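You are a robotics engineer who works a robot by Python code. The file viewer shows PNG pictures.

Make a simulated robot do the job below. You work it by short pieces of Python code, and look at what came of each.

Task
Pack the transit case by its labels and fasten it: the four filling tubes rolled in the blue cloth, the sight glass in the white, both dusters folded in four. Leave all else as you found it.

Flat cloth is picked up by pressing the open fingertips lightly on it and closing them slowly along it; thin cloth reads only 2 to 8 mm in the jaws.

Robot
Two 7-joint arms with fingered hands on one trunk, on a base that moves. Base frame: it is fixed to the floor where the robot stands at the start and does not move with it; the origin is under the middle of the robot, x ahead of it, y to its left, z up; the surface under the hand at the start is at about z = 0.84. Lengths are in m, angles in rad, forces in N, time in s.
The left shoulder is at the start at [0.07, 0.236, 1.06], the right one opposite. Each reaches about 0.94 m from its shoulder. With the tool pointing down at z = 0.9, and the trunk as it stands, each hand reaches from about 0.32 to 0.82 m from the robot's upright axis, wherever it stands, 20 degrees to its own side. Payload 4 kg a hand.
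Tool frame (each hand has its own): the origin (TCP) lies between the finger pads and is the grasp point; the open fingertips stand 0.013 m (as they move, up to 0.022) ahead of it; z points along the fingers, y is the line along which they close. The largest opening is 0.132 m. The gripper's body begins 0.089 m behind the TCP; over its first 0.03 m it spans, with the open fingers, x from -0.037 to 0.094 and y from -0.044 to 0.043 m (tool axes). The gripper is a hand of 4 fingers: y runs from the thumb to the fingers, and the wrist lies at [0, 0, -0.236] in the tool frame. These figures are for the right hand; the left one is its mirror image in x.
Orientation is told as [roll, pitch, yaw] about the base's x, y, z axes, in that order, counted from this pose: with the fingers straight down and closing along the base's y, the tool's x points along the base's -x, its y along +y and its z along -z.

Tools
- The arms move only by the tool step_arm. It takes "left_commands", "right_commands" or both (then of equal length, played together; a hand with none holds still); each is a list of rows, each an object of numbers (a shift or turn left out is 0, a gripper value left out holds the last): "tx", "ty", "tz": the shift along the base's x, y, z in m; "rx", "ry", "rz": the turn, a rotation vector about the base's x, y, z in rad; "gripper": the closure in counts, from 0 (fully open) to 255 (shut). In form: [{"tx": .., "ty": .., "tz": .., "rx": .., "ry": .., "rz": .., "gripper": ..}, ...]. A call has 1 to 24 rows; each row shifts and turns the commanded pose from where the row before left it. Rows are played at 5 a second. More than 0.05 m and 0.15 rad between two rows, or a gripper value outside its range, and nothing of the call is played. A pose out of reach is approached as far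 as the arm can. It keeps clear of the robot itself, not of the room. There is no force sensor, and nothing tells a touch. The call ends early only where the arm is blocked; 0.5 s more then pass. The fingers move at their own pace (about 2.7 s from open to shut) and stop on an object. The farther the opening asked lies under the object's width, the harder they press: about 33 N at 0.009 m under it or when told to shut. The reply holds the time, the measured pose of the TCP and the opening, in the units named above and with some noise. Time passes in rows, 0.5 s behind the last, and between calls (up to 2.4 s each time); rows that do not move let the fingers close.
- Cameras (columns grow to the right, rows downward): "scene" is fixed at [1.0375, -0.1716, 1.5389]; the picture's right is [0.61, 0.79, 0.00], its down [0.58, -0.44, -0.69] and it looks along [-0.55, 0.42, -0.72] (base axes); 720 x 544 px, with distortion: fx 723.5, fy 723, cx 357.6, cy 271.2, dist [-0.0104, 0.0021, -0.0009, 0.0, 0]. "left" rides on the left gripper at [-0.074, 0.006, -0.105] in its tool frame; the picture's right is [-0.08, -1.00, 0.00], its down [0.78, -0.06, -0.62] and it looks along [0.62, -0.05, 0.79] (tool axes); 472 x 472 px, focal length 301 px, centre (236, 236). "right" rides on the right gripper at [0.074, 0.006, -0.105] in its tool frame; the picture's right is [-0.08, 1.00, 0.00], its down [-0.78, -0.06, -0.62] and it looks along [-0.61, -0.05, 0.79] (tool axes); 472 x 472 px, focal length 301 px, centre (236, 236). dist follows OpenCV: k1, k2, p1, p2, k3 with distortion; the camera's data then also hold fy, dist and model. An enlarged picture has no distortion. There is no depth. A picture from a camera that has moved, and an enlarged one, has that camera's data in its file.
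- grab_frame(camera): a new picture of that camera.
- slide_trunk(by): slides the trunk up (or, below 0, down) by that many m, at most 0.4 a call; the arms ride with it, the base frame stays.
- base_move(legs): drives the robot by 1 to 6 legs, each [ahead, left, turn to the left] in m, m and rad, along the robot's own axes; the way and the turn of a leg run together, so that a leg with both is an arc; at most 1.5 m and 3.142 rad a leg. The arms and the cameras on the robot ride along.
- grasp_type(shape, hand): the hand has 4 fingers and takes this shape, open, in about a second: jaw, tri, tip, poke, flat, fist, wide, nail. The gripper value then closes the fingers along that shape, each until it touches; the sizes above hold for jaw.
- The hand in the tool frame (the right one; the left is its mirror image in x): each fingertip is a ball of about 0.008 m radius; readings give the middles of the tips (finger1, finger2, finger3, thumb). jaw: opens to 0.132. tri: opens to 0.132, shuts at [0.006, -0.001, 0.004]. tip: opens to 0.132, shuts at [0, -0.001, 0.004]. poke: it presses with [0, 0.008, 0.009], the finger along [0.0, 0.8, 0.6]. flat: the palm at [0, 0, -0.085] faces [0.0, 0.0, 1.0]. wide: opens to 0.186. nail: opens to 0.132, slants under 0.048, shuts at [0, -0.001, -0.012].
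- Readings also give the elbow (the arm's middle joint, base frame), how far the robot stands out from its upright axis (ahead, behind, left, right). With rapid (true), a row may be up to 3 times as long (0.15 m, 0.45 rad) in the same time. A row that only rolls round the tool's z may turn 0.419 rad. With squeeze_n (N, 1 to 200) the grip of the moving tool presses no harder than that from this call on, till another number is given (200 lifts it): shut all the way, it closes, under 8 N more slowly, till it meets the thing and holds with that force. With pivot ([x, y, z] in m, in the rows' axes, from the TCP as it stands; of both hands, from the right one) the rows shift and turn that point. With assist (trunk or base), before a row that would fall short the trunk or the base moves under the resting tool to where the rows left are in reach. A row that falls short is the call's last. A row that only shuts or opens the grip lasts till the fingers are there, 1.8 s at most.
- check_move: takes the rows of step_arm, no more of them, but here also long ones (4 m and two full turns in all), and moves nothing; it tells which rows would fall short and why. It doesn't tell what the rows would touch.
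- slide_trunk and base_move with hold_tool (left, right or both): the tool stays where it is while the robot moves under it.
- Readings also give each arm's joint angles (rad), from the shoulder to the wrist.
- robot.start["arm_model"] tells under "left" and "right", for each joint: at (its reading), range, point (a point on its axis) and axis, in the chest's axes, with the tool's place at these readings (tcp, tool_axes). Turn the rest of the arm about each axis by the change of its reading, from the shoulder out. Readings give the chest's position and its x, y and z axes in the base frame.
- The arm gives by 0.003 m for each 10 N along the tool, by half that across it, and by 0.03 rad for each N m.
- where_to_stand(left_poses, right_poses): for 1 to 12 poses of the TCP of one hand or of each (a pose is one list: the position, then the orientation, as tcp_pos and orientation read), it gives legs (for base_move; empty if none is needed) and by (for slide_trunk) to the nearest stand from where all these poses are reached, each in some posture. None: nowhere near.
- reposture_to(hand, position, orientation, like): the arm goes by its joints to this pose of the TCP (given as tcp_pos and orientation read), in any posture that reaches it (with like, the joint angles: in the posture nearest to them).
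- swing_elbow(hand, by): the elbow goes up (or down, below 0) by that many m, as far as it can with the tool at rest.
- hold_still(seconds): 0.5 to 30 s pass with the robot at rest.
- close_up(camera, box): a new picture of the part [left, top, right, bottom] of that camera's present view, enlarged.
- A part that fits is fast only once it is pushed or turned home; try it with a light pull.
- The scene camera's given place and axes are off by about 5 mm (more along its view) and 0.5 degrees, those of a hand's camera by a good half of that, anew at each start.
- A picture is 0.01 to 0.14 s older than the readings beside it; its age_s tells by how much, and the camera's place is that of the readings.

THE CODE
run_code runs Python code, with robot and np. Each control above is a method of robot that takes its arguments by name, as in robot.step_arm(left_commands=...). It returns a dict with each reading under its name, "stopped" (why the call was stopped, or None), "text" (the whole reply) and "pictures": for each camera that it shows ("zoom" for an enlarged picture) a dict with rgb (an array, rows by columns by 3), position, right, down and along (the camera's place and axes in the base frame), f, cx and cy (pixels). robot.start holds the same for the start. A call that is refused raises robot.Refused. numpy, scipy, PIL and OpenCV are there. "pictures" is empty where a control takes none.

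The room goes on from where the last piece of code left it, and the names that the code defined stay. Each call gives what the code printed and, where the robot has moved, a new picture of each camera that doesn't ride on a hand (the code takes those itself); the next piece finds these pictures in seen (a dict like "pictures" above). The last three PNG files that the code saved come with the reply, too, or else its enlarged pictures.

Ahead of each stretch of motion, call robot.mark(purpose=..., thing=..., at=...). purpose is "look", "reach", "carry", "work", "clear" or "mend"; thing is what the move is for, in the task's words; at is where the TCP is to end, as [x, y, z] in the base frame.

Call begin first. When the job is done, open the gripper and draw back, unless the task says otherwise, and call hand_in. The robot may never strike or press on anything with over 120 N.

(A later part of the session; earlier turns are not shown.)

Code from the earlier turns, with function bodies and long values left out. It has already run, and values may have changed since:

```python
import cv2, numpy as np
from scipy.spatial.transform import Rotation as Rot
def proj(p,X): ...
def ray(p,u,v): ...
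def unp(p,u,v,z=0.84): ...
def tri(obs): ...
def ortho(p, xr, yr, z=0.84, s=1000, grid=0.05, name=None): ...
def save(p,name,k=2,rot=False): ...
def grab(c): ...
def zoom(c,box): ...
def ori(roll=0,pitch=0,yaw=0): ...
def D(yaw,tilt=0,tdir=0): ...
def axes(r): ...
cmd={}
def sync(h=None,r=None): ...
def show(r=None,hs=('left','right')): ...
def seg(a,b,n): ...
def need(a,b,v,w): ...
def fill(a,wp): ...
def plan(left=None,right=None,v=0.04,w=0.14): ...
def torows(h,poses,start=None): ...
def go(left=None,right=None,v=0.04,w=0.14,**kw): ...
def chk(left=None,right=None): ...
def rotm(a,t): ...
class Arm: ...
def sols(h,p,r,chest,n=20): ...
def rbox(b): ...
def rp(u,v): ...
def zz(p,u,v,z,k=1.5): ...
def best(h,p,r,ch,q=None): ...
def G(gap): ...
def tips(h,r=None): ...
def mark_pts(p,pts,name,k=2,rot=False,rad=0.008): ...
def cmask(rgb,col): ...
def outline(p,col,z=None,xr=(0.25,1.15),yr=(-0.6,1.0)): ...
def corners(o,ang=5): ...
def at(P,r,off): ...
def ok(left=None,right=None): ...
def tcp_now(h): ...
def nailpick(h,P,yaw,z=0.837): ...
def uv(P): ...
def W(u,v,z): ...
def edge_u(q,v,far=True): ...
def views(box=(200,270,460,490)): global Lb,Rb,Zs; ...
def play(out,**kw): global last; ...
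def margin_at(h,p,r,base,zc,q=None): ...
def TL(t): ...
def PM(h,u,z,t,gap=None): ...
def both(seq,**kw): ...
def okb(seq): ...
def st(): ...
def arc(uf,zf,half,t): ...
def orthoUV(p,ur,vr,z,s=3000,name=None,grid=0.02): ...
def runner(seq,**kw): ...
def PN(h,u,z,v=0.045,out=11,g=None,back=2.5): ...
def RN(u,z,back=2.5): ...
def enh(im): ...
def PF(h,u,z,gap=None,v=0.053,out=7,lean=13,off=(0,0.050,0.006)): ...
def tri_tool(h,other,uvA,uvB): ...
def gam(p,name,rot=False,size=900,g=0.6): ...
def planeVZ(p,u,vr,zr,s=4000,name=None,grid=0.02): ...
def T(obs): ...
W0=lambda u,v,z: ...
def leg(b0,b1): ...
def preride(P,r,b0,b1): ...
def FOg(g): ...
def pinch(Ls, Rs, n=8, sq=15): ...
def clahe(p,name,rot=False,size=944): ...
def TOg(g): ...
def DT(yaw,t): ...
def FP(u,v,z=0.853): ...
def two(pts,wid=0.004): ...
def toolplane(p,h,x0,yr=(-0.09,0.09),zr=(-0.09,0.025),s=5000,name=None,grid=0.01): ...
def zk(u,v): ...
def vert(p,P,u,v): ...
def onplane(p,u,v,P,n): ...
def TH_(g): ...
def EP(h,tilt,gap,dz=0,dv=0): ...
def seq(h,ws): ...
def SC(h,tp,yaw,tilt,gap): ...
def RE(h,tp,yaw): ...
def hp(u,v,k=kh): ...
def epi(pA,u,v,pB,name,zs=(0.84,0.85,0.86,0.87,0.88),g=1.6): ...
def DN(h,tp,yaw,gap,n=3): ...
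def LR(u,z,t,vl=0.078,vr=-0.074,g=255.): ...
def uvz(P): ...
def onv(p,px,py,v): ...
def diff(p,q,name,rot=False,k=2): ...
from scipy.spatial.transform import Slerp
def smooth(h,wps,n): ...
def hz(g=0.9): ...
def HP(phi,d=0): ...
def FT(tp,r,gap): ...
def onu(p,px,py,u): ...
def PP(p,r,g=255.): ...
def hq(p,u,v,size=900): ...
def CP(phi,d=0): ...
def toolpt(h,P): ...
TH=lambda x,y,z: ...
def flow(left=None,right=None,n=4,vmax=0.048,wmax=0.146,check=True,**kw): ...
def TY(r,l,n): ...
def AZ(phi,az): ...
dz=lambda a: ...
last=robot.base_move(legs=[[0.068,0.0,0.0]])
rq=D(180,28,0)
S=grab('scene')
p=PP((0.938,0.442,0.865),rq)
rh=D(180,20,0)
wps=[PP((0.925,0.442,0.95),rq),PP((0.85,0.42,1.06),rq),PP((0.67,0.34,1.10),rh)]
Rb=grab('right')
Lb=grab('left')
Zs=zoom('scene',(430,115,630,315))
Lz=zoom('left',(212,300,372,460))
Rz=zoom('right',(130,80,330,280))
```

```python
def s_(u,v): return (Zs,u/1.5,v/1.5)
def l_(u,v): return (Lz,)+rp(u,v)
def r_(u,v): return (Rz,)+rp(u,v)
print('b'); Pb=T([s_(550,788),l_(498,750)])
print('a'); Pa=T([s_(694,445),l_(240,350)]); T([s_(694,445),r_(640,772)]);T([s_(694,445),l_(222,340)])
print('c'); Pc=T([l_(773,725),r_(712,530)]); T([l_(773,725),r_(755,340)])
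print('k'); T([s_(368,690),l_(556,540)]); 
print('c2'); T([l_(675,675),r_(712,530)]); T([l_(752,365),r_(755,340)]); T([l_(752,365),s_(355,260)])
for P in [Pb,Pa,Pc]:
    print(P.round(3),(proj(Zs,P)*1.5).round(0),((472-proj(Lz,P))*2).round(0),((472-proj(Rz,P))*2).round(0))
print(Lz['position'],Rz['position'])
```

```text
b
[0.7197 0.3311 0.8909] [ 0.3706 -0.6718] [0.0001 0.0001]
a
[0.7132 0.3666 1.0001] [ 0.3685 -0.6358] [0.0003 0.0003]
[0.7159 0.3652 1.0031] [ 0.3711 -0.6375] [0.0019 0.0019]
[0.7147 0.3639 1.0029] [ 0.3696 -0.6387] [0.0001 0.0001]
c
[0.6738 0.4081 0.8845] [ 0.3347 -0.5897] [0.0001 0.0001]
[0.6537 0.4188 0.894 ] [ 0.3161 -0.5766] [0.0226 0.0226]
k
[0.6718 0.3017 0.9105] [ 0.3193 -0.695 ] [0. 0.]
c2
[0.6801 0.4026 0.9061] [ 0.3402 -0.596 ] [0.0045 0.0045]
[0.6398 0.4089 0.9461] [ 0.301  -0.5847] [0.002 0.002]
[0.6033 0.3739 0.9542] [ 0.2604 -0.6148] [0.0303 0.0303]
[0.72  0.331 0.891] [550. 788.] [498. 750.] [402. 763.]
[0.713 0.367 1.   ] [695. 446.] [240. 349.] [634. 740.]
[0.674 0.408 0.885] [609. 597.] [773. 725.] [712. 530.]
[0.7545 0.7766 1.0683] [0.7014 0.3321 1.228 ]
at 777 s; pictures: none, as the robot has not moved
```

```python
b0=last['robot x, y, heading']; print(b0,last['chest position'])
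for zc in (1.33,1.2):
  for P in [(0.70,0.40,1.00),(0.72,0.38,1.08),(0.78,0.38,1.08)]:
    print(zc,P)
    for az in (-20,-45,-70):
        out=[]
        for el in (-15,0,15,30):
            m=margin_at('left',P,D(az+180,90+el,az),b0,zc,last['left_joint angles'])
            out.append(m if not isinstance(m,tuple) else m[0])
        print('   ',az,out)
```

```text
[0.1569, 0.493, 0.025] [0.1648, 0.4909, 1.3287]
1.33 (0.7, 0.4, 1.0)
    -20 [array([ 0.6156,  0.2691, -1.6073,  1.8538,  1.0796, -0.8194, -1.2787]), array([ 0.3828,  0.2395, -1.445 ,  1.7231,  1.0147, -0.339 , -1.3285]), array([ 0.2954,  0.1681, -1.3726,  1.4998,  1.0181,  0.0802, -1.2445]), array([ 0.2386,  0.0153, -1.2363,  1.1762,  1.05  ,  0.5259, -1.1064])]
    -45 [array([ 0.8168,  0.5791, -1.5886,  1.9335,  0.3315, -0.5182, -0.7035]), array([ 0.6573,  0.5315, -1.5736,  1.7897,  0.5899, -0.1795, -0.8695]), array([ 0.5355,  0.4246, -1.5251,  1.5624,  0.7541,  0.1872, -0.8791]), array([ 0.4194,  0.2415, -1.3903,  1.2432,  0.8747,  0.5906, -0.7964])]
    -70 [array([ 0.9601,  0.6429, -1.5371,  1.7579, -0.0686,  0.0445, -0.5676]), array([ 0.8169,  0.6011, -1.5322,  1.6239,  0.1925,  0.2996, -0.653 ]), array([ 0.6887,  0.4843, -1.5005,  1.4089,  0.4289,  0.5925, -0.6379]), array([ 0.5569,  0.2807, -1.3776,  1.0941,  0.6368,  0.9332, -0.5331])]
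1.33 (0.72, 0.38, 1.08)
    -20 [array([ 1.3666,  0.1601, -2.1432,  1.9288,  1.026 , -1.3255, -0.5841]), array([ 0.5145,  0.1871, -1.4381,  1.8316,  1.0463, -0.5379, -1.4244]), array([ 0.4097,  0.1535, -1.3819,  1.6578,  1.0117, -0.1143, -1.352 ]), array([ 0.3517,  0.0566, -1.3016,  1.3974,  1.0233,  0.3017, -1.2345])]
    -45 [array([ 1.0167,  0.5514, -1.5648,  2.0056,  0.1571, -0.6643, -0.4907]), array([ 0.815 ,  0.5207, -1.5601,  1.9051,  0.5191, -0.3695, -0.8004]), array([ 0.6729,  0.4365, -1.528 ,  1.7211,  0.7081, -0.012 , -0.8847]), array([ 0.5529,  0.2918, -1.44  ,  1.4573,  0.8331,  0.3677, -0.8527])]
    -70 [array([ 1.117 ,  0.6197, -1.5051,  1.8169, -0.1622, -0.0261, -0.4091]), array([ 0.9508,  0.6014, -1.499 ,  1.7276,  0.1203,  0.1729, -0.5475]), array([ 0.8092,  0.5099, -1.4795,  1.5606,  0.3643,  0.4297, -0.5912]), array([ 0.6765,  0.3455, -1.4054,  1.3132,  0.5752,  0.7252, -0.5445])]
1.33 (0.78, 0.38, 1.08)
    -20 [array([ 1.1679,  0.2734, -1.802 ,  1.8067,  0.6132, -1.132 , -0.5187]), array([ 0.7331,  0.2043, -1.5327,  1.6763,  0.9793, -0.6289, -1.14  ]), array([ 0.5615,  0.1314, -1.4103,  1.4896,  0.9931, -0.1713, -1.1713]), array([ 0.4781, -0.0019, -1.2969,  1.1924,  1.031 ,  0.2754, -1.0782])]
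    -45 [array([ 1.0747,  0.5071, -1.5289,  1.8269,  0.0559, -0.5391, -0.3913]), array([ 0.8878,  0.4756, -1.5225,  1.7325,  0.4204, -0.2929, -0.6663]), array([ 0.7475,  0.3794, -1.4913,  1.5408,  0.6473,  0.0376, -0.7565]), array([ 0.6275,  0.2105, -1.3935,  1.2467,  0.8051,  0.4173, -0.7265])]
    -70 [array([ 1.1513,  0.5339, -1.4749,  1.5973, -0.2076,  0.1085, -0.4056]), array([ 0.9922,  0.5112, -1.4549,  1.5106,  0.0654,  0.2934, -0.5053]), array([ 0.8506,  0.4108, -1.4148,  1.3346,  0.3071,  0.541 , -0.5303]), array([ 0.7216,  0.2233, -1.3041,  1.0543,  0.5067,  0.851 , -0.4838])]
1.2 (0.7, 0.4, 1.0)
    -20 [array([ 1.5719,  0.2715, -2.0544,  2.1421,  0.3097, -1.4459,  0.0757]), array([ 0.4559,  0.2025, -1.3527,  2.0284,  1.0612, -0.6016, -1.6159]), array([ 0.3963,  0.2169, -1.3568,  1.8811,  1.0106, -0.2021, -1.4857]), array([ 0.3551,  0.1619, -1.317 ,  1.6617,  1.0063,  0.1889, -1.3607])]
    -45 [array([ 1.1264,  0.6356, -1.5559,  2.1621,  0.05  , -0.749 , -0.3509]), array([ 0.8861,  0.6121, -1.5651,  2.0852,  0.5065, -0.4809, -0.7825]), array([ 0.7268,  0.5382, -1.5434,  1.9274,  0.7135, -0.1265, -0.9147]), array([ 0.5977,  0.4144, -1.471 ,  1.7021,  0.8312,  0.2403, -0.9125])]
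    -70 [array([ 1.2062,  0.7172, -1.4979,  1.9696, -0.202 , -0.0686, -0.3072]), array([ 1.0227,  0.7109, -1.4998,  1.9026,  0.1029,  0.0953, -0.482 ]), array([ 0.8684,  0.6308, -1.4924,  1.7647,  0.3611,  0.3258, -0.563 ]), array([ 0.7289,  0.486 , -1.4425,  1.5613,  0.5781,  0.59  , -0.5509])]
1.2 (0.72, 0.38, 1.08)
    -20 [array([ 1.1929,  0.2398, -1.2597,  2.0926, -0.8316, -1.4513,  0.4383]), array([ 0.628 ,  0.0878, -1.3205,  2.042 ,  1.1398, -0.8099, -1.7189]), array([ 0.5428,  0.1354, -1.3341,  1.9415,  1.0303, -0.4043, -1.5669]), array([ 0.4988,  0.1193, -1.3248,  1.7589,  1.0049, -0.0122, -1.4387])]
    -45 [array([ 1.3917,  0.5668, -1.5073,  2.1399, -0.28  , -0.7707,  0.0558]), array([ 1.1026,  0.5714, -1.532 ,  2.1162,  0.3496, -0.6466, -0.5698]), array([ 0.9033,  0.5042, -1.5255,  1.9965,  0.6569, -0.3249, -0.8416]), array([ 0.7561,  0.3969, -1.4746,  1.804 ,  0.8   ,  0.0386, -0.9055])]
    -70 [array([ 1.3798,  0.6559, -1.4524,  1.9434, -0.3109, -0.0697, -0.1236]), array([ 1.1832,  0.6698, -1.4542,  1.9218,  0.0121,  0.0145, -0.3242]), array([ 1.0097,  0.6078, -1.4502,  1.8243,  0.2912,  0.193 , -0.4599]), array([ 0.8611,  0.4808, -1.4185,  1.6582,  0.519 ,  0.4274, -0.5058])]
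1.2 (0.78, 0.38, 1.08)
    -20 [array([ 1.4143,  0.2895, -1.4667,  1.9427, -0.6028, -1.2481,  0.4391]), array([ 1.1682,  0.2319, -1.7138,  1.8793,  1.062 , -1.0459, -1.0224]), array([ 0.745 ,  0.1667, -1.3982,  1.7738,  1.0104, -0.4799, -1.312 ]), array([ 0.6391,  0.1019, -1.3341,  1.5774,  1.0056, -0.053 , -1.2576])]
    -45 [array([ 1.389 ,  0.5335, -1.4817,  1.9532, -0.274 , -0.621 ,  0.0096]), array([ 1.1521,  0.5395, -1.4944,  1.9363,  0.2408, -0.5258, -0.4453]), array([ 0.9692,  0.4683, -1.4886,  1.8163,  0.5689, -0.2529, -0.6932]), array([ 0.8266,  0.3446, -1.4386,  1.6117,  0.7559,  0.0862, -0.7641])]
    -70 [array([ 1.3845,  0.5759, -1.4278,  1.7216, -0.3389,  0.0651, -0.1682]), array([ 1.2008,  0.5864, -1.4119,  1.7053, -0.0373,  0.1465, -0.3106]), array([ 1.032 ,  0.5211, -1.386 ,  1.608 ,  0.2292,  0.3121, -0.4095]), array([ 0.8873,  0.3856, -1.334 ,  1.4327,  0.4558,  0.5386, -0.436 ])]
at 777 s; pictures: none, as the robot has not moved
```

```python
def HL(az,el=0,roll=0): return D(az+180+roll,90+el,az)   # left hand level, camera below
def HR(az,el=0,roll=0): return D(az+roll,90+el,az)       # right hand level, camera below
zc=1.33
for P in [(0.70,0.40,1.00),(0.72,0.36,1.06),(0.66,0.40,1.28),(0.70,0.36,1.28)]:
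    print(P)
    for az in (-30,-45,-60,-75):
        print('   L',az,[round(margin_at('left',P,HL(az,el),b0,zc,np.array(last['left_joint angles']))[1],2) for el in (-60,-45,-30,-15,0,15,30)])
for P in [(0.68,0.33,1.05),(0.72,0.30,1.05),(0.66,0.40,1.05)]:
    print(P)
    for az in (20,35,50,65,80):
        print('   R',az,[round(margin_at('right',P,HR(az,el),b0,zc)[1],2) for el in (-60,-45,-30,-15,0,15,30)])
for P in [(0.67,0.32,1.22),(0.67,0.32,1.27)]:
    for az in (0,30):
        print('Rhold',P,az,[round(margin_at('right',P,D(135,t,az),b0,zc,np.array(last['right_joint angles']))[1],2) for t in (10,20,30,45,60)])
```

```text
(0.7, 0.4, 1.0)
   L -30 [np.float64(0.36), np.float64(0.51), np.float64(0.52), np.float64(0.59), np.float64(0.6), np.float64(0.54), np.float64(0.48)]
   L -45 [np.float64(0.45), np.float64(0.61), np.float64(0.53), np.float64(0.58), np.float64(0.72), np.float64(0.71), np.float64(0.59)]
   L -60 [np.float64(0.51), np.float64(0.67), np.float64(0.61), np.float64(0.66), np.float64(0.8), np.float64(0.89), np.float64(0.69)]
   L -75 [np.float64(0.53), np.float64(0.77), np.float64(0.76), np.float64(0.81), np.float64(0.95), np.float64(0.87), np.float64(0.67)]
(0.72, 0.36, 1.06)
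   L -30 [np.float64(0.35), np.float64(0.41), np.float64(0.57), np.float64(0.59), np.float64(0.6), np.float64(0.55), np.float64(0.49)]
   L -45 [np.float64(0.42), np.float64(0.6), np.float64(0.57), np.float64(0.57), np.float64(0.68), np.float64(0.75), np.float64(0.62)]
   L -60 [np.float64(0.47), np.float64(0.69), np.float64(0.65), np.float64(0.65), np.float64(0.76), np.float64(0.84), np.float64(0.67)]
   L -75 [np.float64(0.5), np.float64(0.71), np.float64(0.79), np.float64(0.81), np.float64(0.91), np.float64(0.83), np.float64(0.66)]
(0.66, 0.4, 1.28)
   L -30 [np.float64(0.33), np.float64(0.34), np.float64(0.28), np.float64(0.18), np.float64(0.16), np.float64(0.23), np.float64(0.39)]
   L -45 [np.float64(0.37), np.float64(0.43), np.float64(0.27), np.float64(0.16), np.float64(0.14), np.float64(0.22), np.float64(0.38)]
   L -60 [np.float64(0.41), np.float64(0.5), np.float64(0.34), np.float64(0.24), np.float64(0.23), np.float64(0.3), np.float64(0.44)]
   L -75 [np.float64(0.44), np.float64(0.57), np.float64(0.47), np.float64(0.39), np.float64(0.38), np.float64(0.44), np.float64(0.56)]
(0.7, 0.36, 1.28)
   L -30 [np.float64(0.33), np.float64(0.35), np.float64(0.36), np.float64(0.34), np.float64(0.35), np.float64(0.43), np.float64(0.52)]
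   L -45 [np.float64(0.38), np.float64(0.44), np.float64(0.47), np.float64(0.34), np.float64(0.32), np.float64(0.4), np.float64(0.56)]
   L -60 [np.float64(0.41), np.float64(0.52), np.float64(0.53), np.float64(0.42), np.float64(0.4), np.float64(0.47), np.float64(0.62)]
   L -75 [np.float64(0.44), np.float64(0.57), np.float64(0.66), np.float64(0.57), np.float64(0.56), np.float64(0.62), np.float64(0.74)]
(0.68, 0.33, 1.05)
   R 20 [np.float64(0.26), np.float64(0.13), np.float64(0.08), np.float64(0.15), np.float64(0.3), np.float64(0.33), np.float64(0.33)]
   R 35 [np.float64(0.3), np.float64(0.19), np.float64(0.16), np.float64(0.22), np.float64(0.37), np.float64(0.46), np.float64(0.36)]
   R 50 [np.float64(0.37), np.float64(0.29), np.float64(0.28), np.float64(0.35), np.float64(0.49), np.float64(0.6), np.float64(0.42)]
   R 65 [np.float64(0.45), np.float64(0.43), np.float64(0.45), np.float64(0.52), np.float64(0.66), np.float64(0.73), np.float64(0.5)]
   R 80 [np.float64(0.42), np.float64(0.59), np.float64(0.64), np.float64(0.72), np.float64(0.85), np.float64(0.87), np.float64(0.63)]
(0.72, 0.3, 1.05)
   R 20 [np.float64(0.34), np.float64(0.25), np.float64(0.19), np.float64(0.25), np.float64(0.39), np.float64(0.35), np.float64(0.31)]
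   R 35 [np.float64(0.41), np.float64(0.32), np.float64(0.29), np.float64(0.34), np.float64(0.48), np.float64(0.48), np.float64(0.36)]
   R 50 [np.float64(0.45), np.float64(0.44), np.float64(0.43), np.float64(0.49), np.float64(0.63), np.float64(0.61), np.float64(0.42)]
   R 65 [np.float64(0.44), np.float64(0.59), np.float64(0.61), np.float64(0.68), np.float64(0.81), np.float64(0.72), np.float64(0.51)]
   R 80 [np.float64(0.4), np.float64(0.6), np.float64(0.82), np.float64(0.9), np.float64(0.97), np.float64(0.79), np.float64(0.56)]
(0.66, 0.4, 1.05)
   R 20 [np.float64(0.24), np.float64(0.11), np.float64(0.06), np.float64(0.13), np.float64(0.27), np.float64(0.36), np.float64(0.36)]
   R 35 [np.float64(0.26), np.float64(0.14), np.float64(0.1), np.float64(0.16), np.float64(0.3), np.float64(0.48), np.float64(0.4)]
   R 50 [np.float64(0.31), np.float64(0.21), np.float64(0.2), np.float64(0.26), np.float64(0.39), np.float64(0.59), np.float64(0.48)]
   R 65 [np.float64(0.4), np.float64(0.33), np.float64(0.34), np.float64(0.41), np.float64(0.54), np.float64(0.72), np.float64(0.57)]
   R 80 [np.float64(0.45), np.float64(0.48), np.float64(0.51), np.float64(0.59), np.float64(0.71), np.float64(0.88), np.float64(0.68)]
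Rhold (0.67, 0.32, 1.22) 0 [np.float64(0.16), np.float64(0.16), np.float64(0.16), np.float64(0.04), np.float64(-0.03)]
Rhold (0.67, 0.32, 1.22) 30 [np.float64(0.17), np.float64(0.19), np.float64(0.22), np.float64(0.09), np.float64(-0.01)]
Rhold (0.67, 0.32, 1.27) 0 [np.float64(0.14), np.float64(0.14), np.float64(0.13), np.float64(0.09), np.float64(-0.02)]
Rhold (0.67, 0.32, 1.27) 30 [np.float64(0.14), np.float64(0.16), np.float64(0.18), np.float64(0.14), np.float64(-0.0)]
at 777 s; pictures: none, as the robot has not moved
```

```python
psi=-40; g0=np.array([0.67,0.34,1.10]); g1=np.array([0.68,0.32,1.215])
Rp=Rot.from_euler('z',np.radians(psi))
c1=g1+Rp.apply(Pc-g0); print(c1)
rh1=Rp*rh
el=8; rl=HL(psi,el); zl=axes(rl)[:,2]; print(zl,axes(rl)[:,0])
tgt=c1+np.array([0,0,0.024])
pre=tgt-0.10*zl
wl=[(np.array([0.69,0.56,1.0]),Slerp([0,1],Rot.concatenate([cmd['left'][1],rl]))(0.65),G(0.05)),(pre,rl,G(0.05))]
wr=[PP((g0+g1)/2,Rot.from_euler('z',np.radians(psi/2))*rh),PP(g1,rh1)]
print(ok(wl,wr))
robot.mark(purpose='reach',thing='yellow duster corner',at=[float(x) for x in pre])
flow(wl,wr,n=10)
show()
Zs=zoom('scene',(440,0,700,260)); save(Zs,'z.png',k=1.5)
Rb=grab('right'); save(Rb,'r.png',rot=True); Lb=grab('left'); save(Lb,'l.png',rot=False)
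```

```text
[0.7267 0.3697 0.9995]
[ 0.7586 -0.6365  0.1392] [-0.1066  0.0895  0.9903]
True
t 781.9 stopped None
  left [0.6493 0.435  1.0084] [180.   82.  -40.2] gap 0.0492 err [-0.0015  0.0017 -0.0012] q [0.712, 0.546, -1.904, 1.864, 1.063, -0.127, -0.967]
  right [0.6787 0.3201 1.2194] [ -0.1  20.1 140.1] gap 0.0 err [-0.0003 -0.0008  0.0006] q [2.522, 0.398, -2.178, 2.011, -1.276, 0.414, -1.018]
at 783 s; pictures: scene, z.png, r.png, l.png
```

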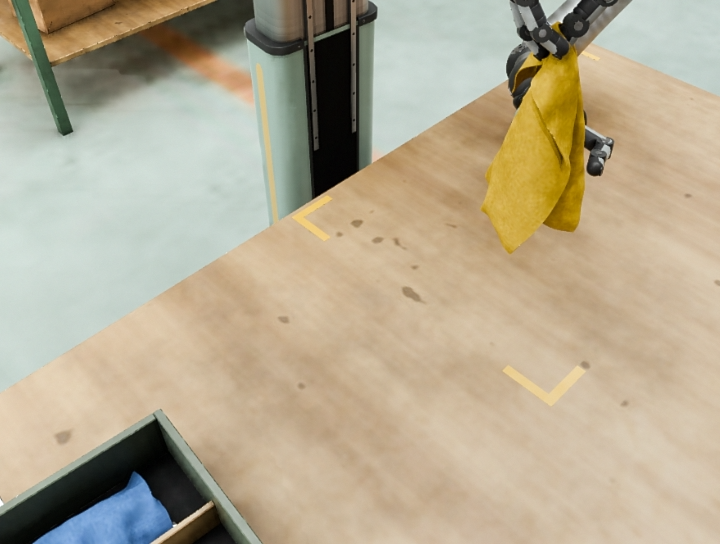

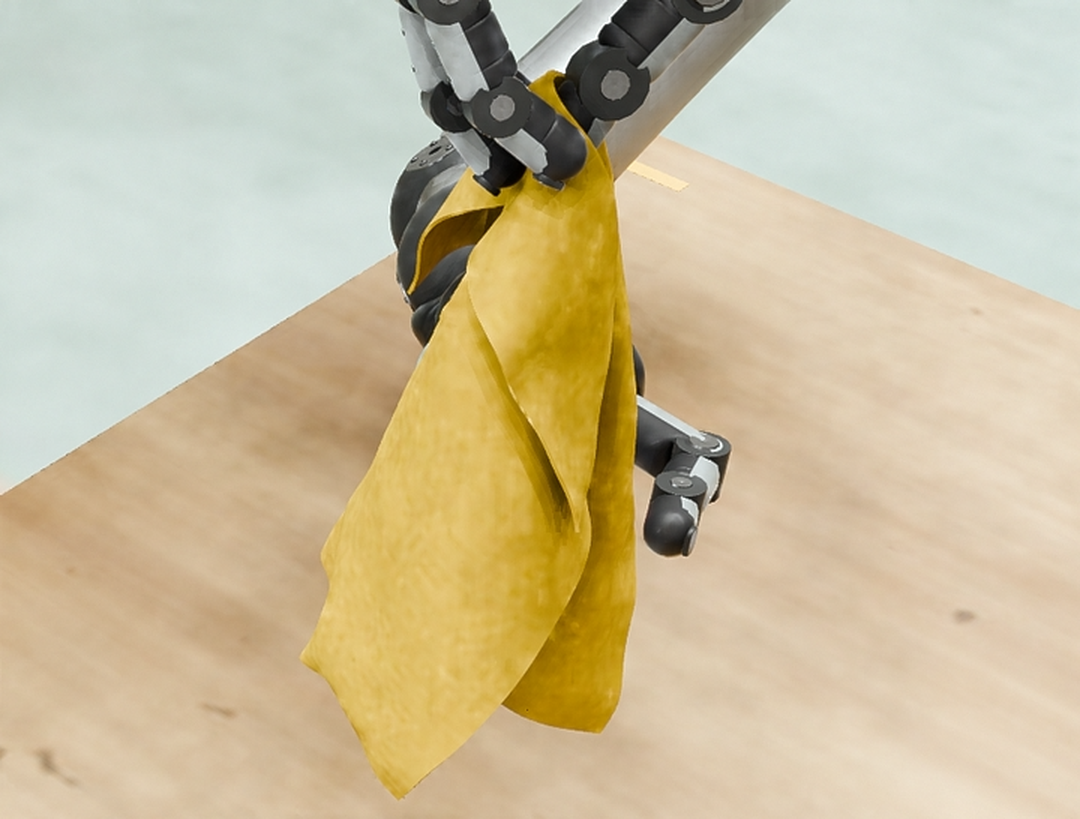

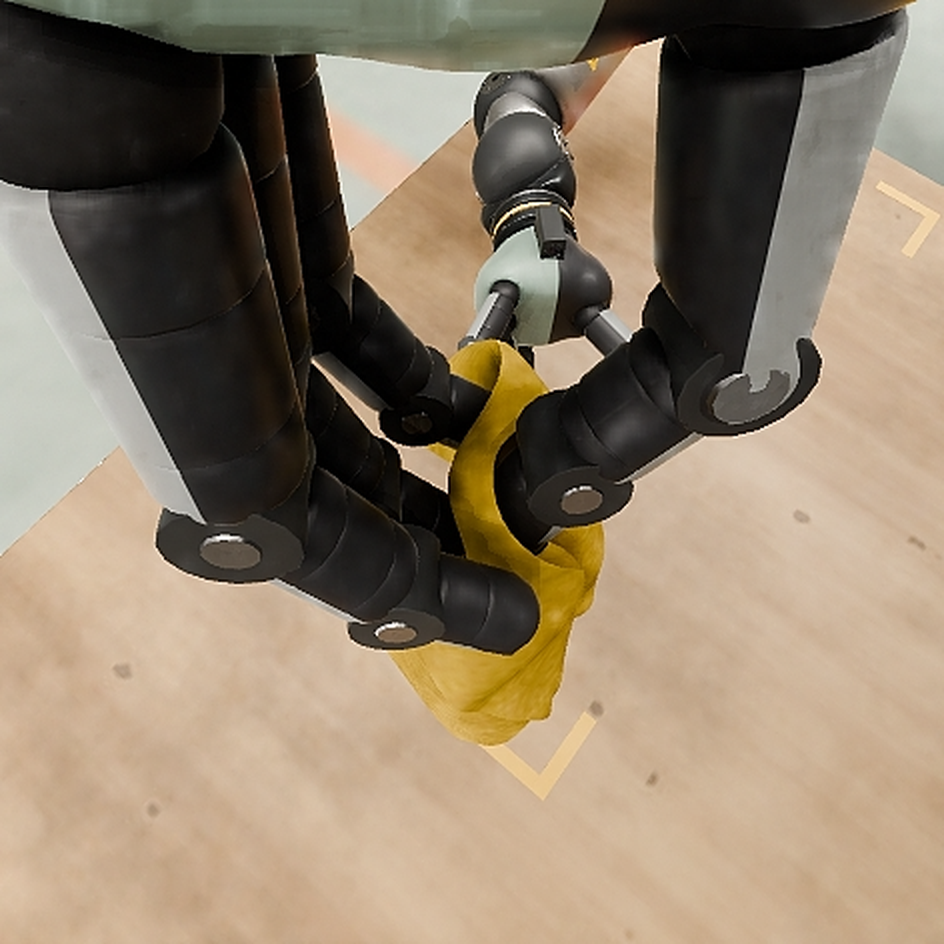

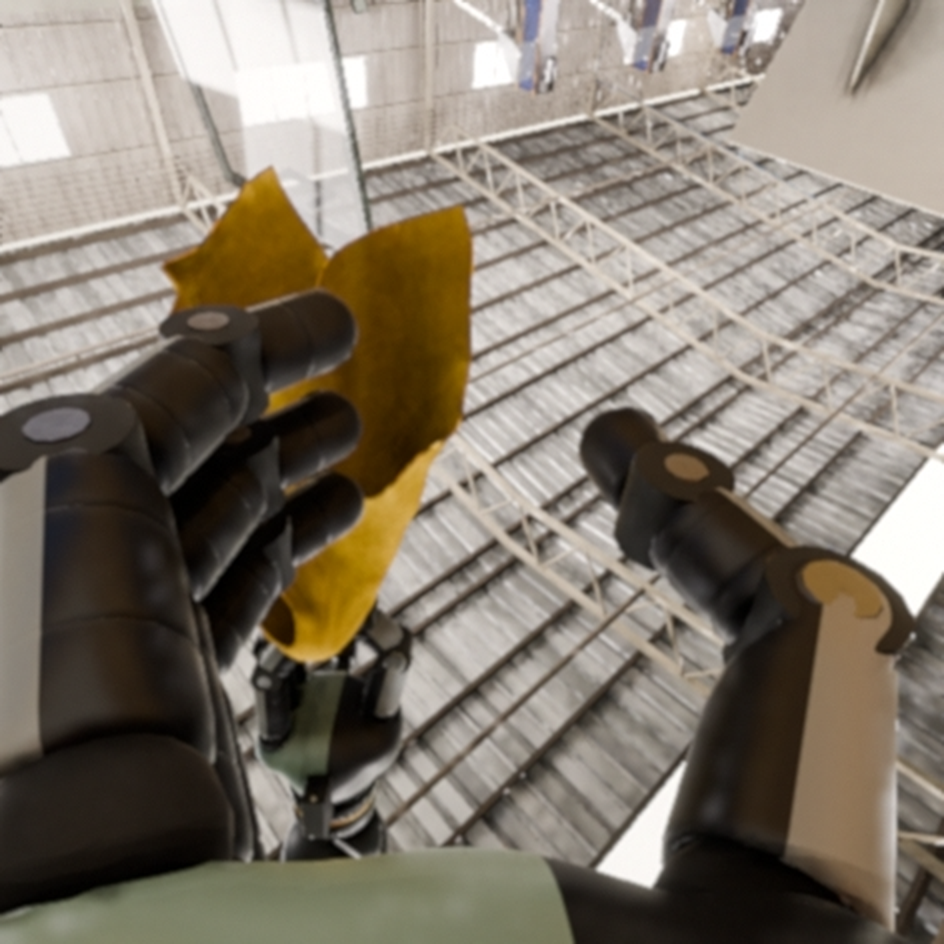

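```python
Zs=zoom('scene',(500,140,620,260)); save(Zs,'z.png',k=1.5)
Lz=zoom('left',(70,70,300,300)); gam(Lz,'l.png',rot=True,size=944,g=0.6)
Rz=zoom('right',(130,80,330,280)); save(Rz,'r.png',k=2,rot=True)
print((proj(Zs,c1)*1.5).round(0),((472-proj(Lz,c1))*2).round(0),((472-proj(Rz,c1))*2).round(0))
```

```text
[671. 613.] [257. 808.] [709. 523.]
at 784 s; pictures: z.png, l.png, r.png
```

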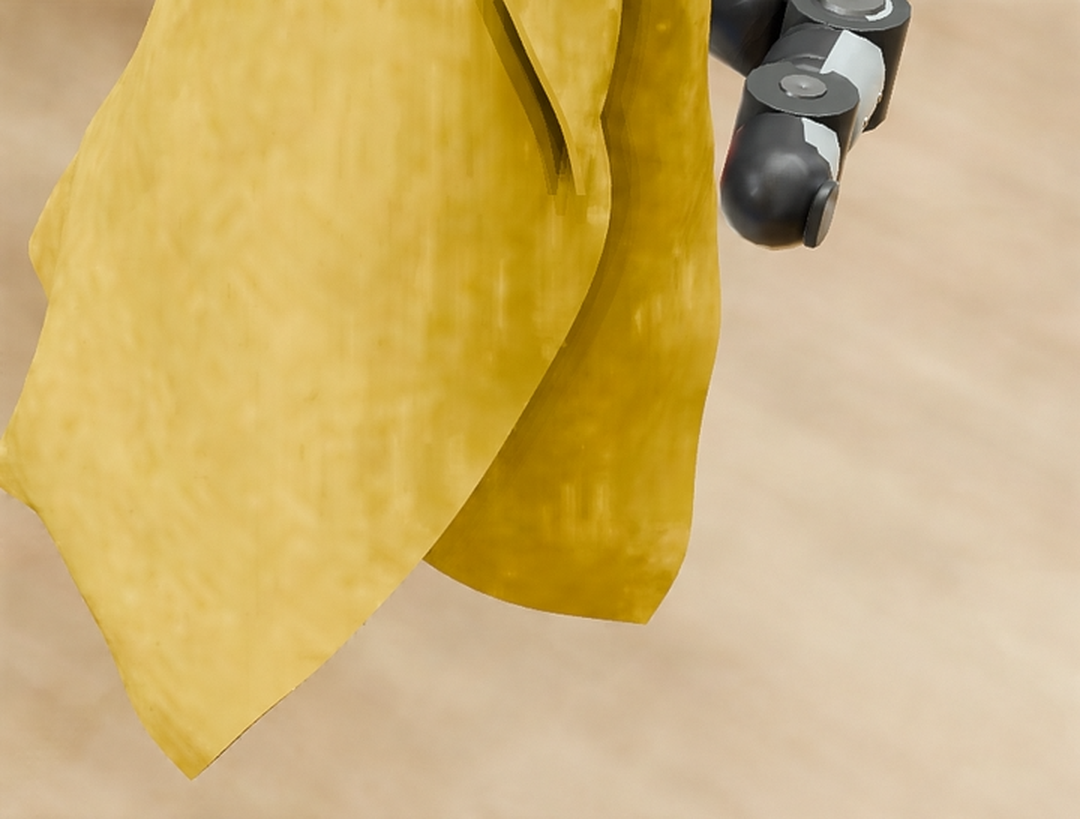

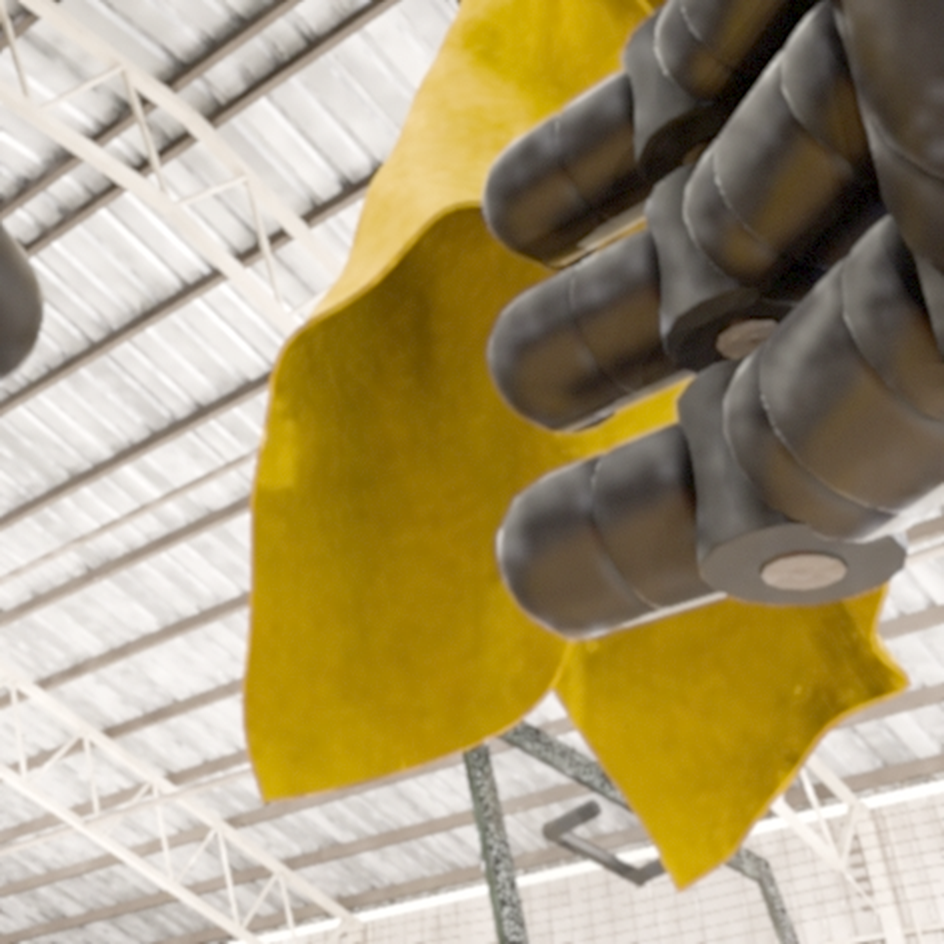

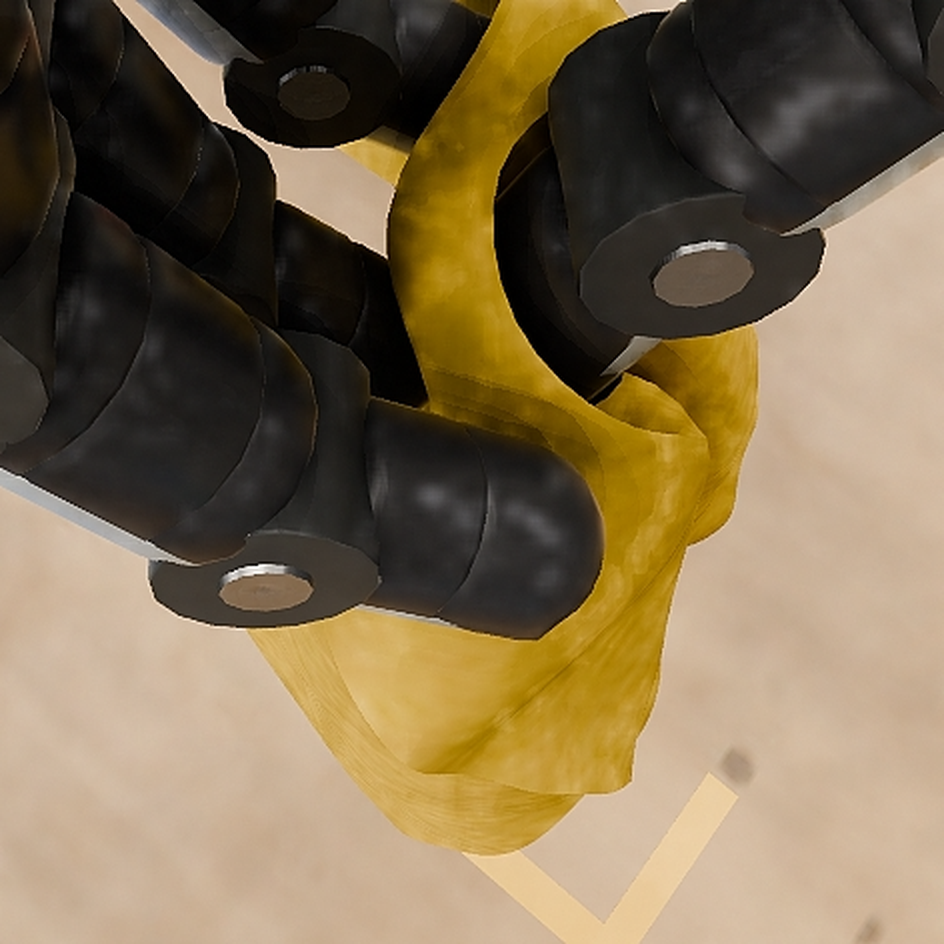

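```python
Llid=Lz; LlidF=Lb
def curve(ptsA,fA,ptsB,fB,h='left'):
    B=np.array(ptsB,float); Bs=np.concatenate([np.linspace(B[i],B[i+1],20) for i in range(len(B)-1)])
    out=[]
    for a in ptsA:
        c=[tri([fA(*a),fB(*b)]) for b in Bs]; e=[x[1][0] for x in c]; i=int(np.argmin(e))
        print(a,Bs[i].round(0),c[i][0].round(4),'tool',toolpt(h,c[i][0]).round(4),round(e[i],4)); out.append(c[i][0])
    return out
X=T([s_(648,624),l_(265,800)]); print(toolpt('left',X))
X=T([s_(648,624),l_(265,800),r_(712,535)]); print(toolpt('left',X))
X=T([l_(265,800),r_(712,535)]); print(toolpt('left',X))
X=T([s_(192,779),l_(682,889)]); print('b',toolpt('left',X))
_=curve([(370,778),(480,742),(530,712)],l_,[(648,624),(560,613),(500,597),(425,560)],s_)
_=curve([(245,700),(250,600),(255,500),(275,375)],l_,[(648,624),(685,555),(700,430),(720,320),(715,150)],s_)
_=curve([(245,700),(250,600),(255,500),(275,375)],l_,[(700,540),(730,515),(745,450),(757,400),(755,345),(740,328)],r_)
```

```text
[0.7266 0.3665 1.0004] [ 0.3819 -0.6376] [0.0019 0.0019]
[-0.0222  0.0025  0.1012]
[0.7278 0.3665 1.001 ] [ 0.383  -0.6377] [0.0027 0.0012 0.0017]
[-0.0217  0.0018  0.1021]
[0.7287 0.3672 1.0022] [ 0.384  -0.6372] [0.0004 0.0004]
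[-0.0206  0.0007  0.1025]
[0.7167 0.2702 1.0141] [ 0.3599 -0.7319] [0.0011 0.0011]
b [-0.0162  0.0826  0.157 ]
(370, 778) [588. 616.] [0.7269 0.3455 1.0127] tool [-0.012   0.0184  0.1165] 0.0001
(480, 742) [472. 583.] [0.7169 0.3278 1.0223] tool [-0.0029  0.0384  0.1215] 0.0001
(530, 712) [425. 560.] [0.7145 0.3168 1.0315] tool [0.0054 0.0484 0.128 ] 0.0003
(245, 700) [691. 509.] [0.7188 0.3801 1.0105] tool [-0.0101 -0.0028  0.0879] 0.0001
(250, 600) [703. 413.] [0.7125 0.386  1.0231] tool [ 0.0035 -0.0033  0.0811] 0.0001
(255, 500) [720. 320.] [0.7084 0.39   1.0378] tool [ 0.0189 -0.0036  0.0776] 0.0002
(275, 375) [716. 186.] [0.6967 0.3973 1.0534] tool [ 0.0362 -0.0017  0.0662] 0.0
(245, 700) [735. 494.] [0.7253 0.3753 1.0147] tool [-0.0071 -0.0033  0.0965] 0.0001
(250, 600) [745. 450.] [0.7192 0.3809 1.0281] tool [ 0.0073 -0.0037  0.0902] 0.0001
(255, 500) [756. 403.] [0.7133 0.3863 1.0423] tool [ 0.0225 -0.004   0.0842] 0.0
(275, 375) [755. 345.] [0.7047 0.3899 1.0621] tool [ 0.0433 -0.0012  0.0782] 0.0011
at 784 s; pictures: none, as the robot has not moved
```

```python
Al=axes(ori(*last['left_orientation'])); Pl=np.array(last['left_tcp_pos'])
pp=Pl+Al@np.array([0.003,0.0105,0.1055]); print(pp)
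rl2=HL(-80,22); A2=axes(rl2); print((Al.T@A2).round(2).T)
wl=[PP(pp-0.045*A2[:,2],rl2,G(0.04)),PP(pp,rl2,G(0.04))]
robot.mark(purpose='reach',thing='yellow duster corner',at=[float(x) for x in wl[-1][0]])
flow(wl,None,n=9)
show(hs=('left',))
Zs=zoom('scene',(500,140,620,260)); save(Zs,'z.png',k=1.5)
Lb=grab('left'); gam(Lb,'l.png',rot=True,size=944,g=0.6)
Rz=zoom('right',(80,80,330,330)); save(Rz,'r.png',k=2,rot=True)
```

```text
[0.7221 0.3599 1.026 ]
[[ 0.96 -0.24 -0.16]
 [ 0.09  0.77 -0.63]
 [ 0.27  0.59  0.76]]
t 786.2 stopped None
  left [0.7206 0.3651 1.0248] [179.8  68.  -80.1] gap 0.041 err [-0.0009  0.0016  0.0003] q [0.852, 0.283, -1.74, 1.087, 0.803, 0.777, -0.236]
at 786 s; pictures: scene, z.png, l.png, r.png
```

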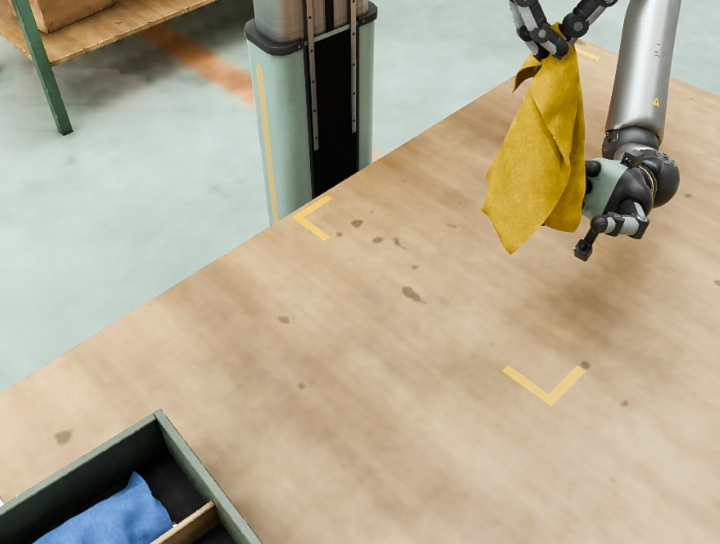

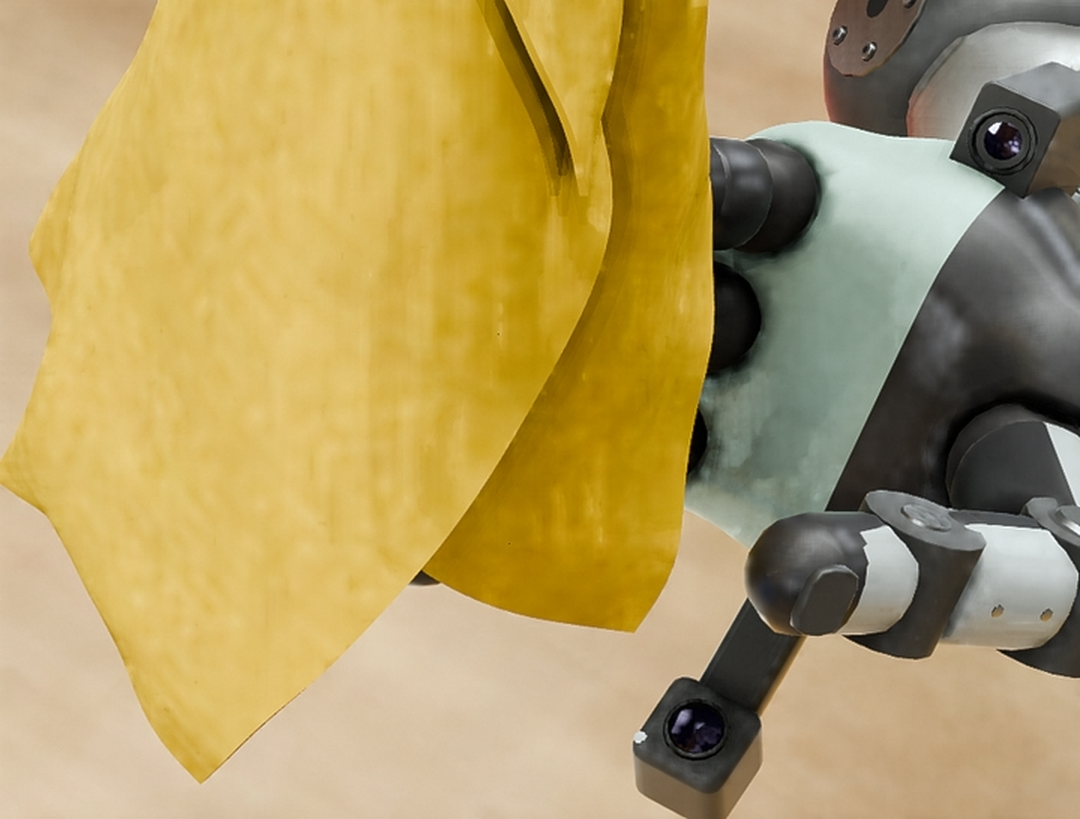

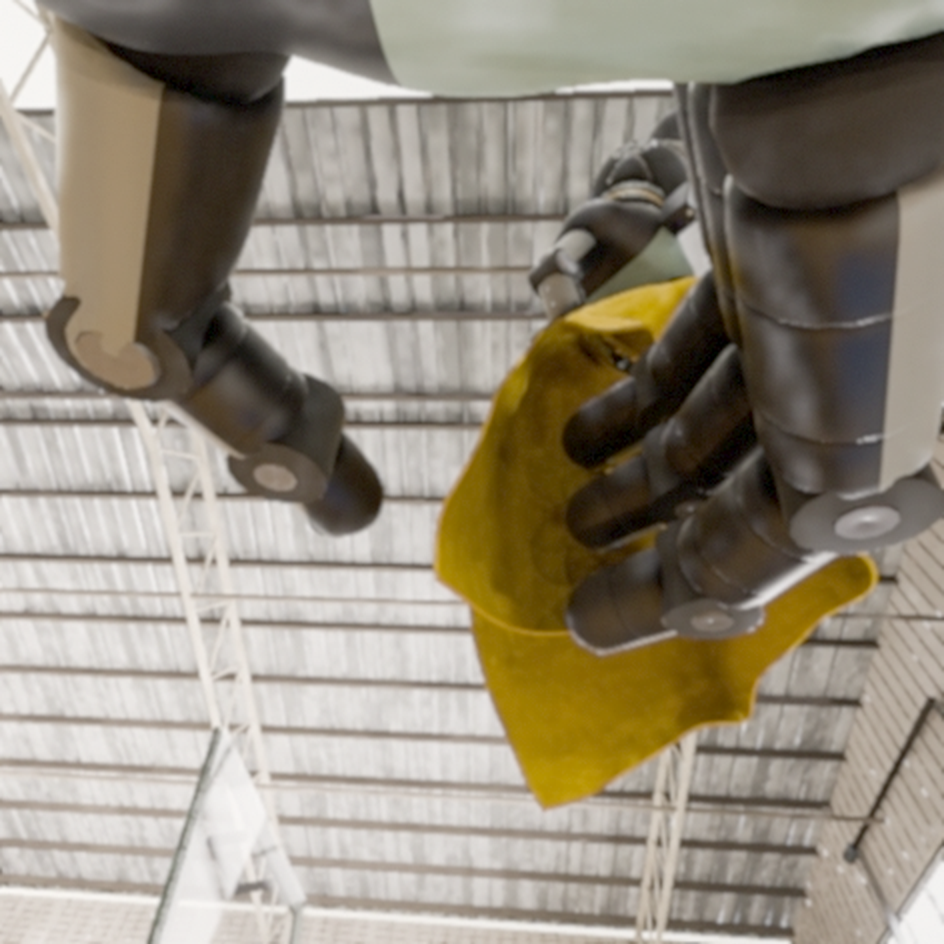

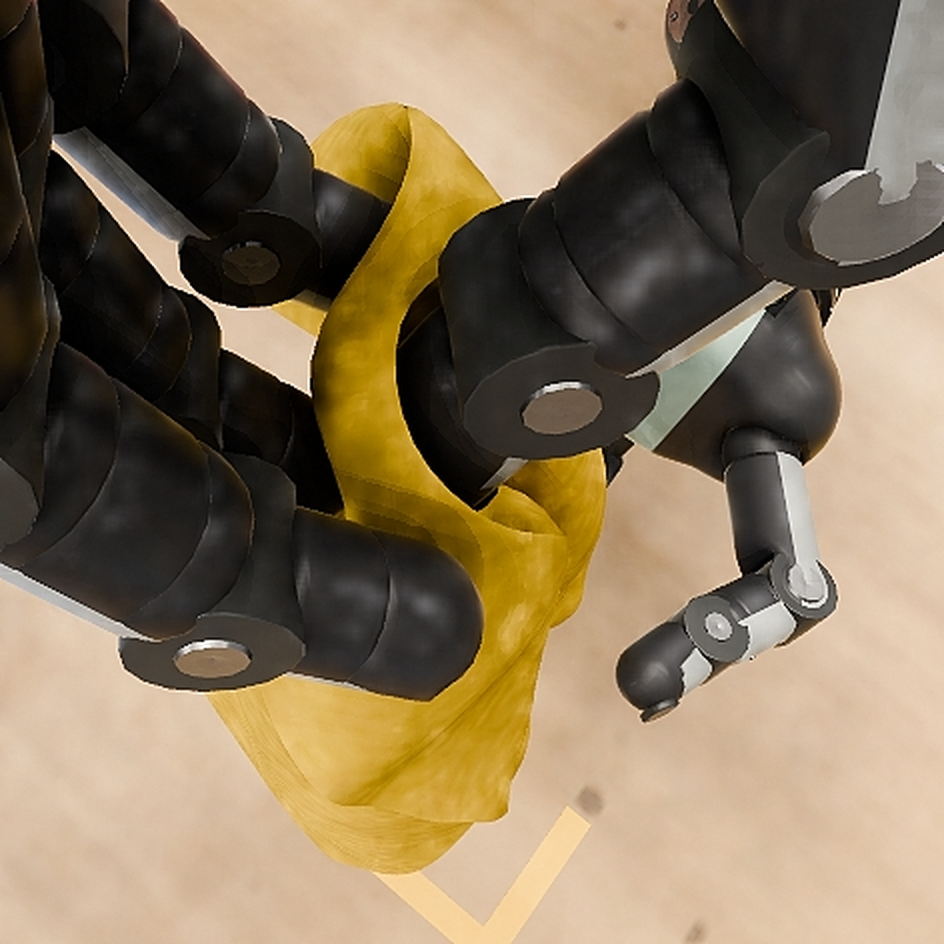

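```python
X=T([s_(637,631),(Lb,)+rp(438,577)]); tc=toolpt('left',X); print(tc)
assert tc[0]<-0.011 and tc[2]<-0.008
robot.mark(purpose='reach',thing='yellow duster corner',at=[float(x) for x in cmd['left'][0]])
pinch((cmd['left'][0],cmd['left'][1]),None,n=4,sq=15)
show(hs=('left',))
Zs=zoom('scene',(500,140,620,260)); save(Zs,'z.png',k=1.5)
Lb=grab('left'); gam(Lb,'l.png',rot=True,size=944,g=0.6)
```

```text
[0.7226 0.3705 0.9928] [ 0.3783 -0.6331] [0.0013 0.0013]
[-0.0278 -0.0029 -0.0166]
t 789.7 stopped None
  left [0.721  0.3627 1.026 ] [179.8  68.  -80. ] gap 0.0 err [-0.0005 -0.0008  0.0015] q [0.852, 0.283, -1.74, 1.087, 0.803, 0.777, -0.237]
at 791 s; pictures: scene, z.png, l.png
```

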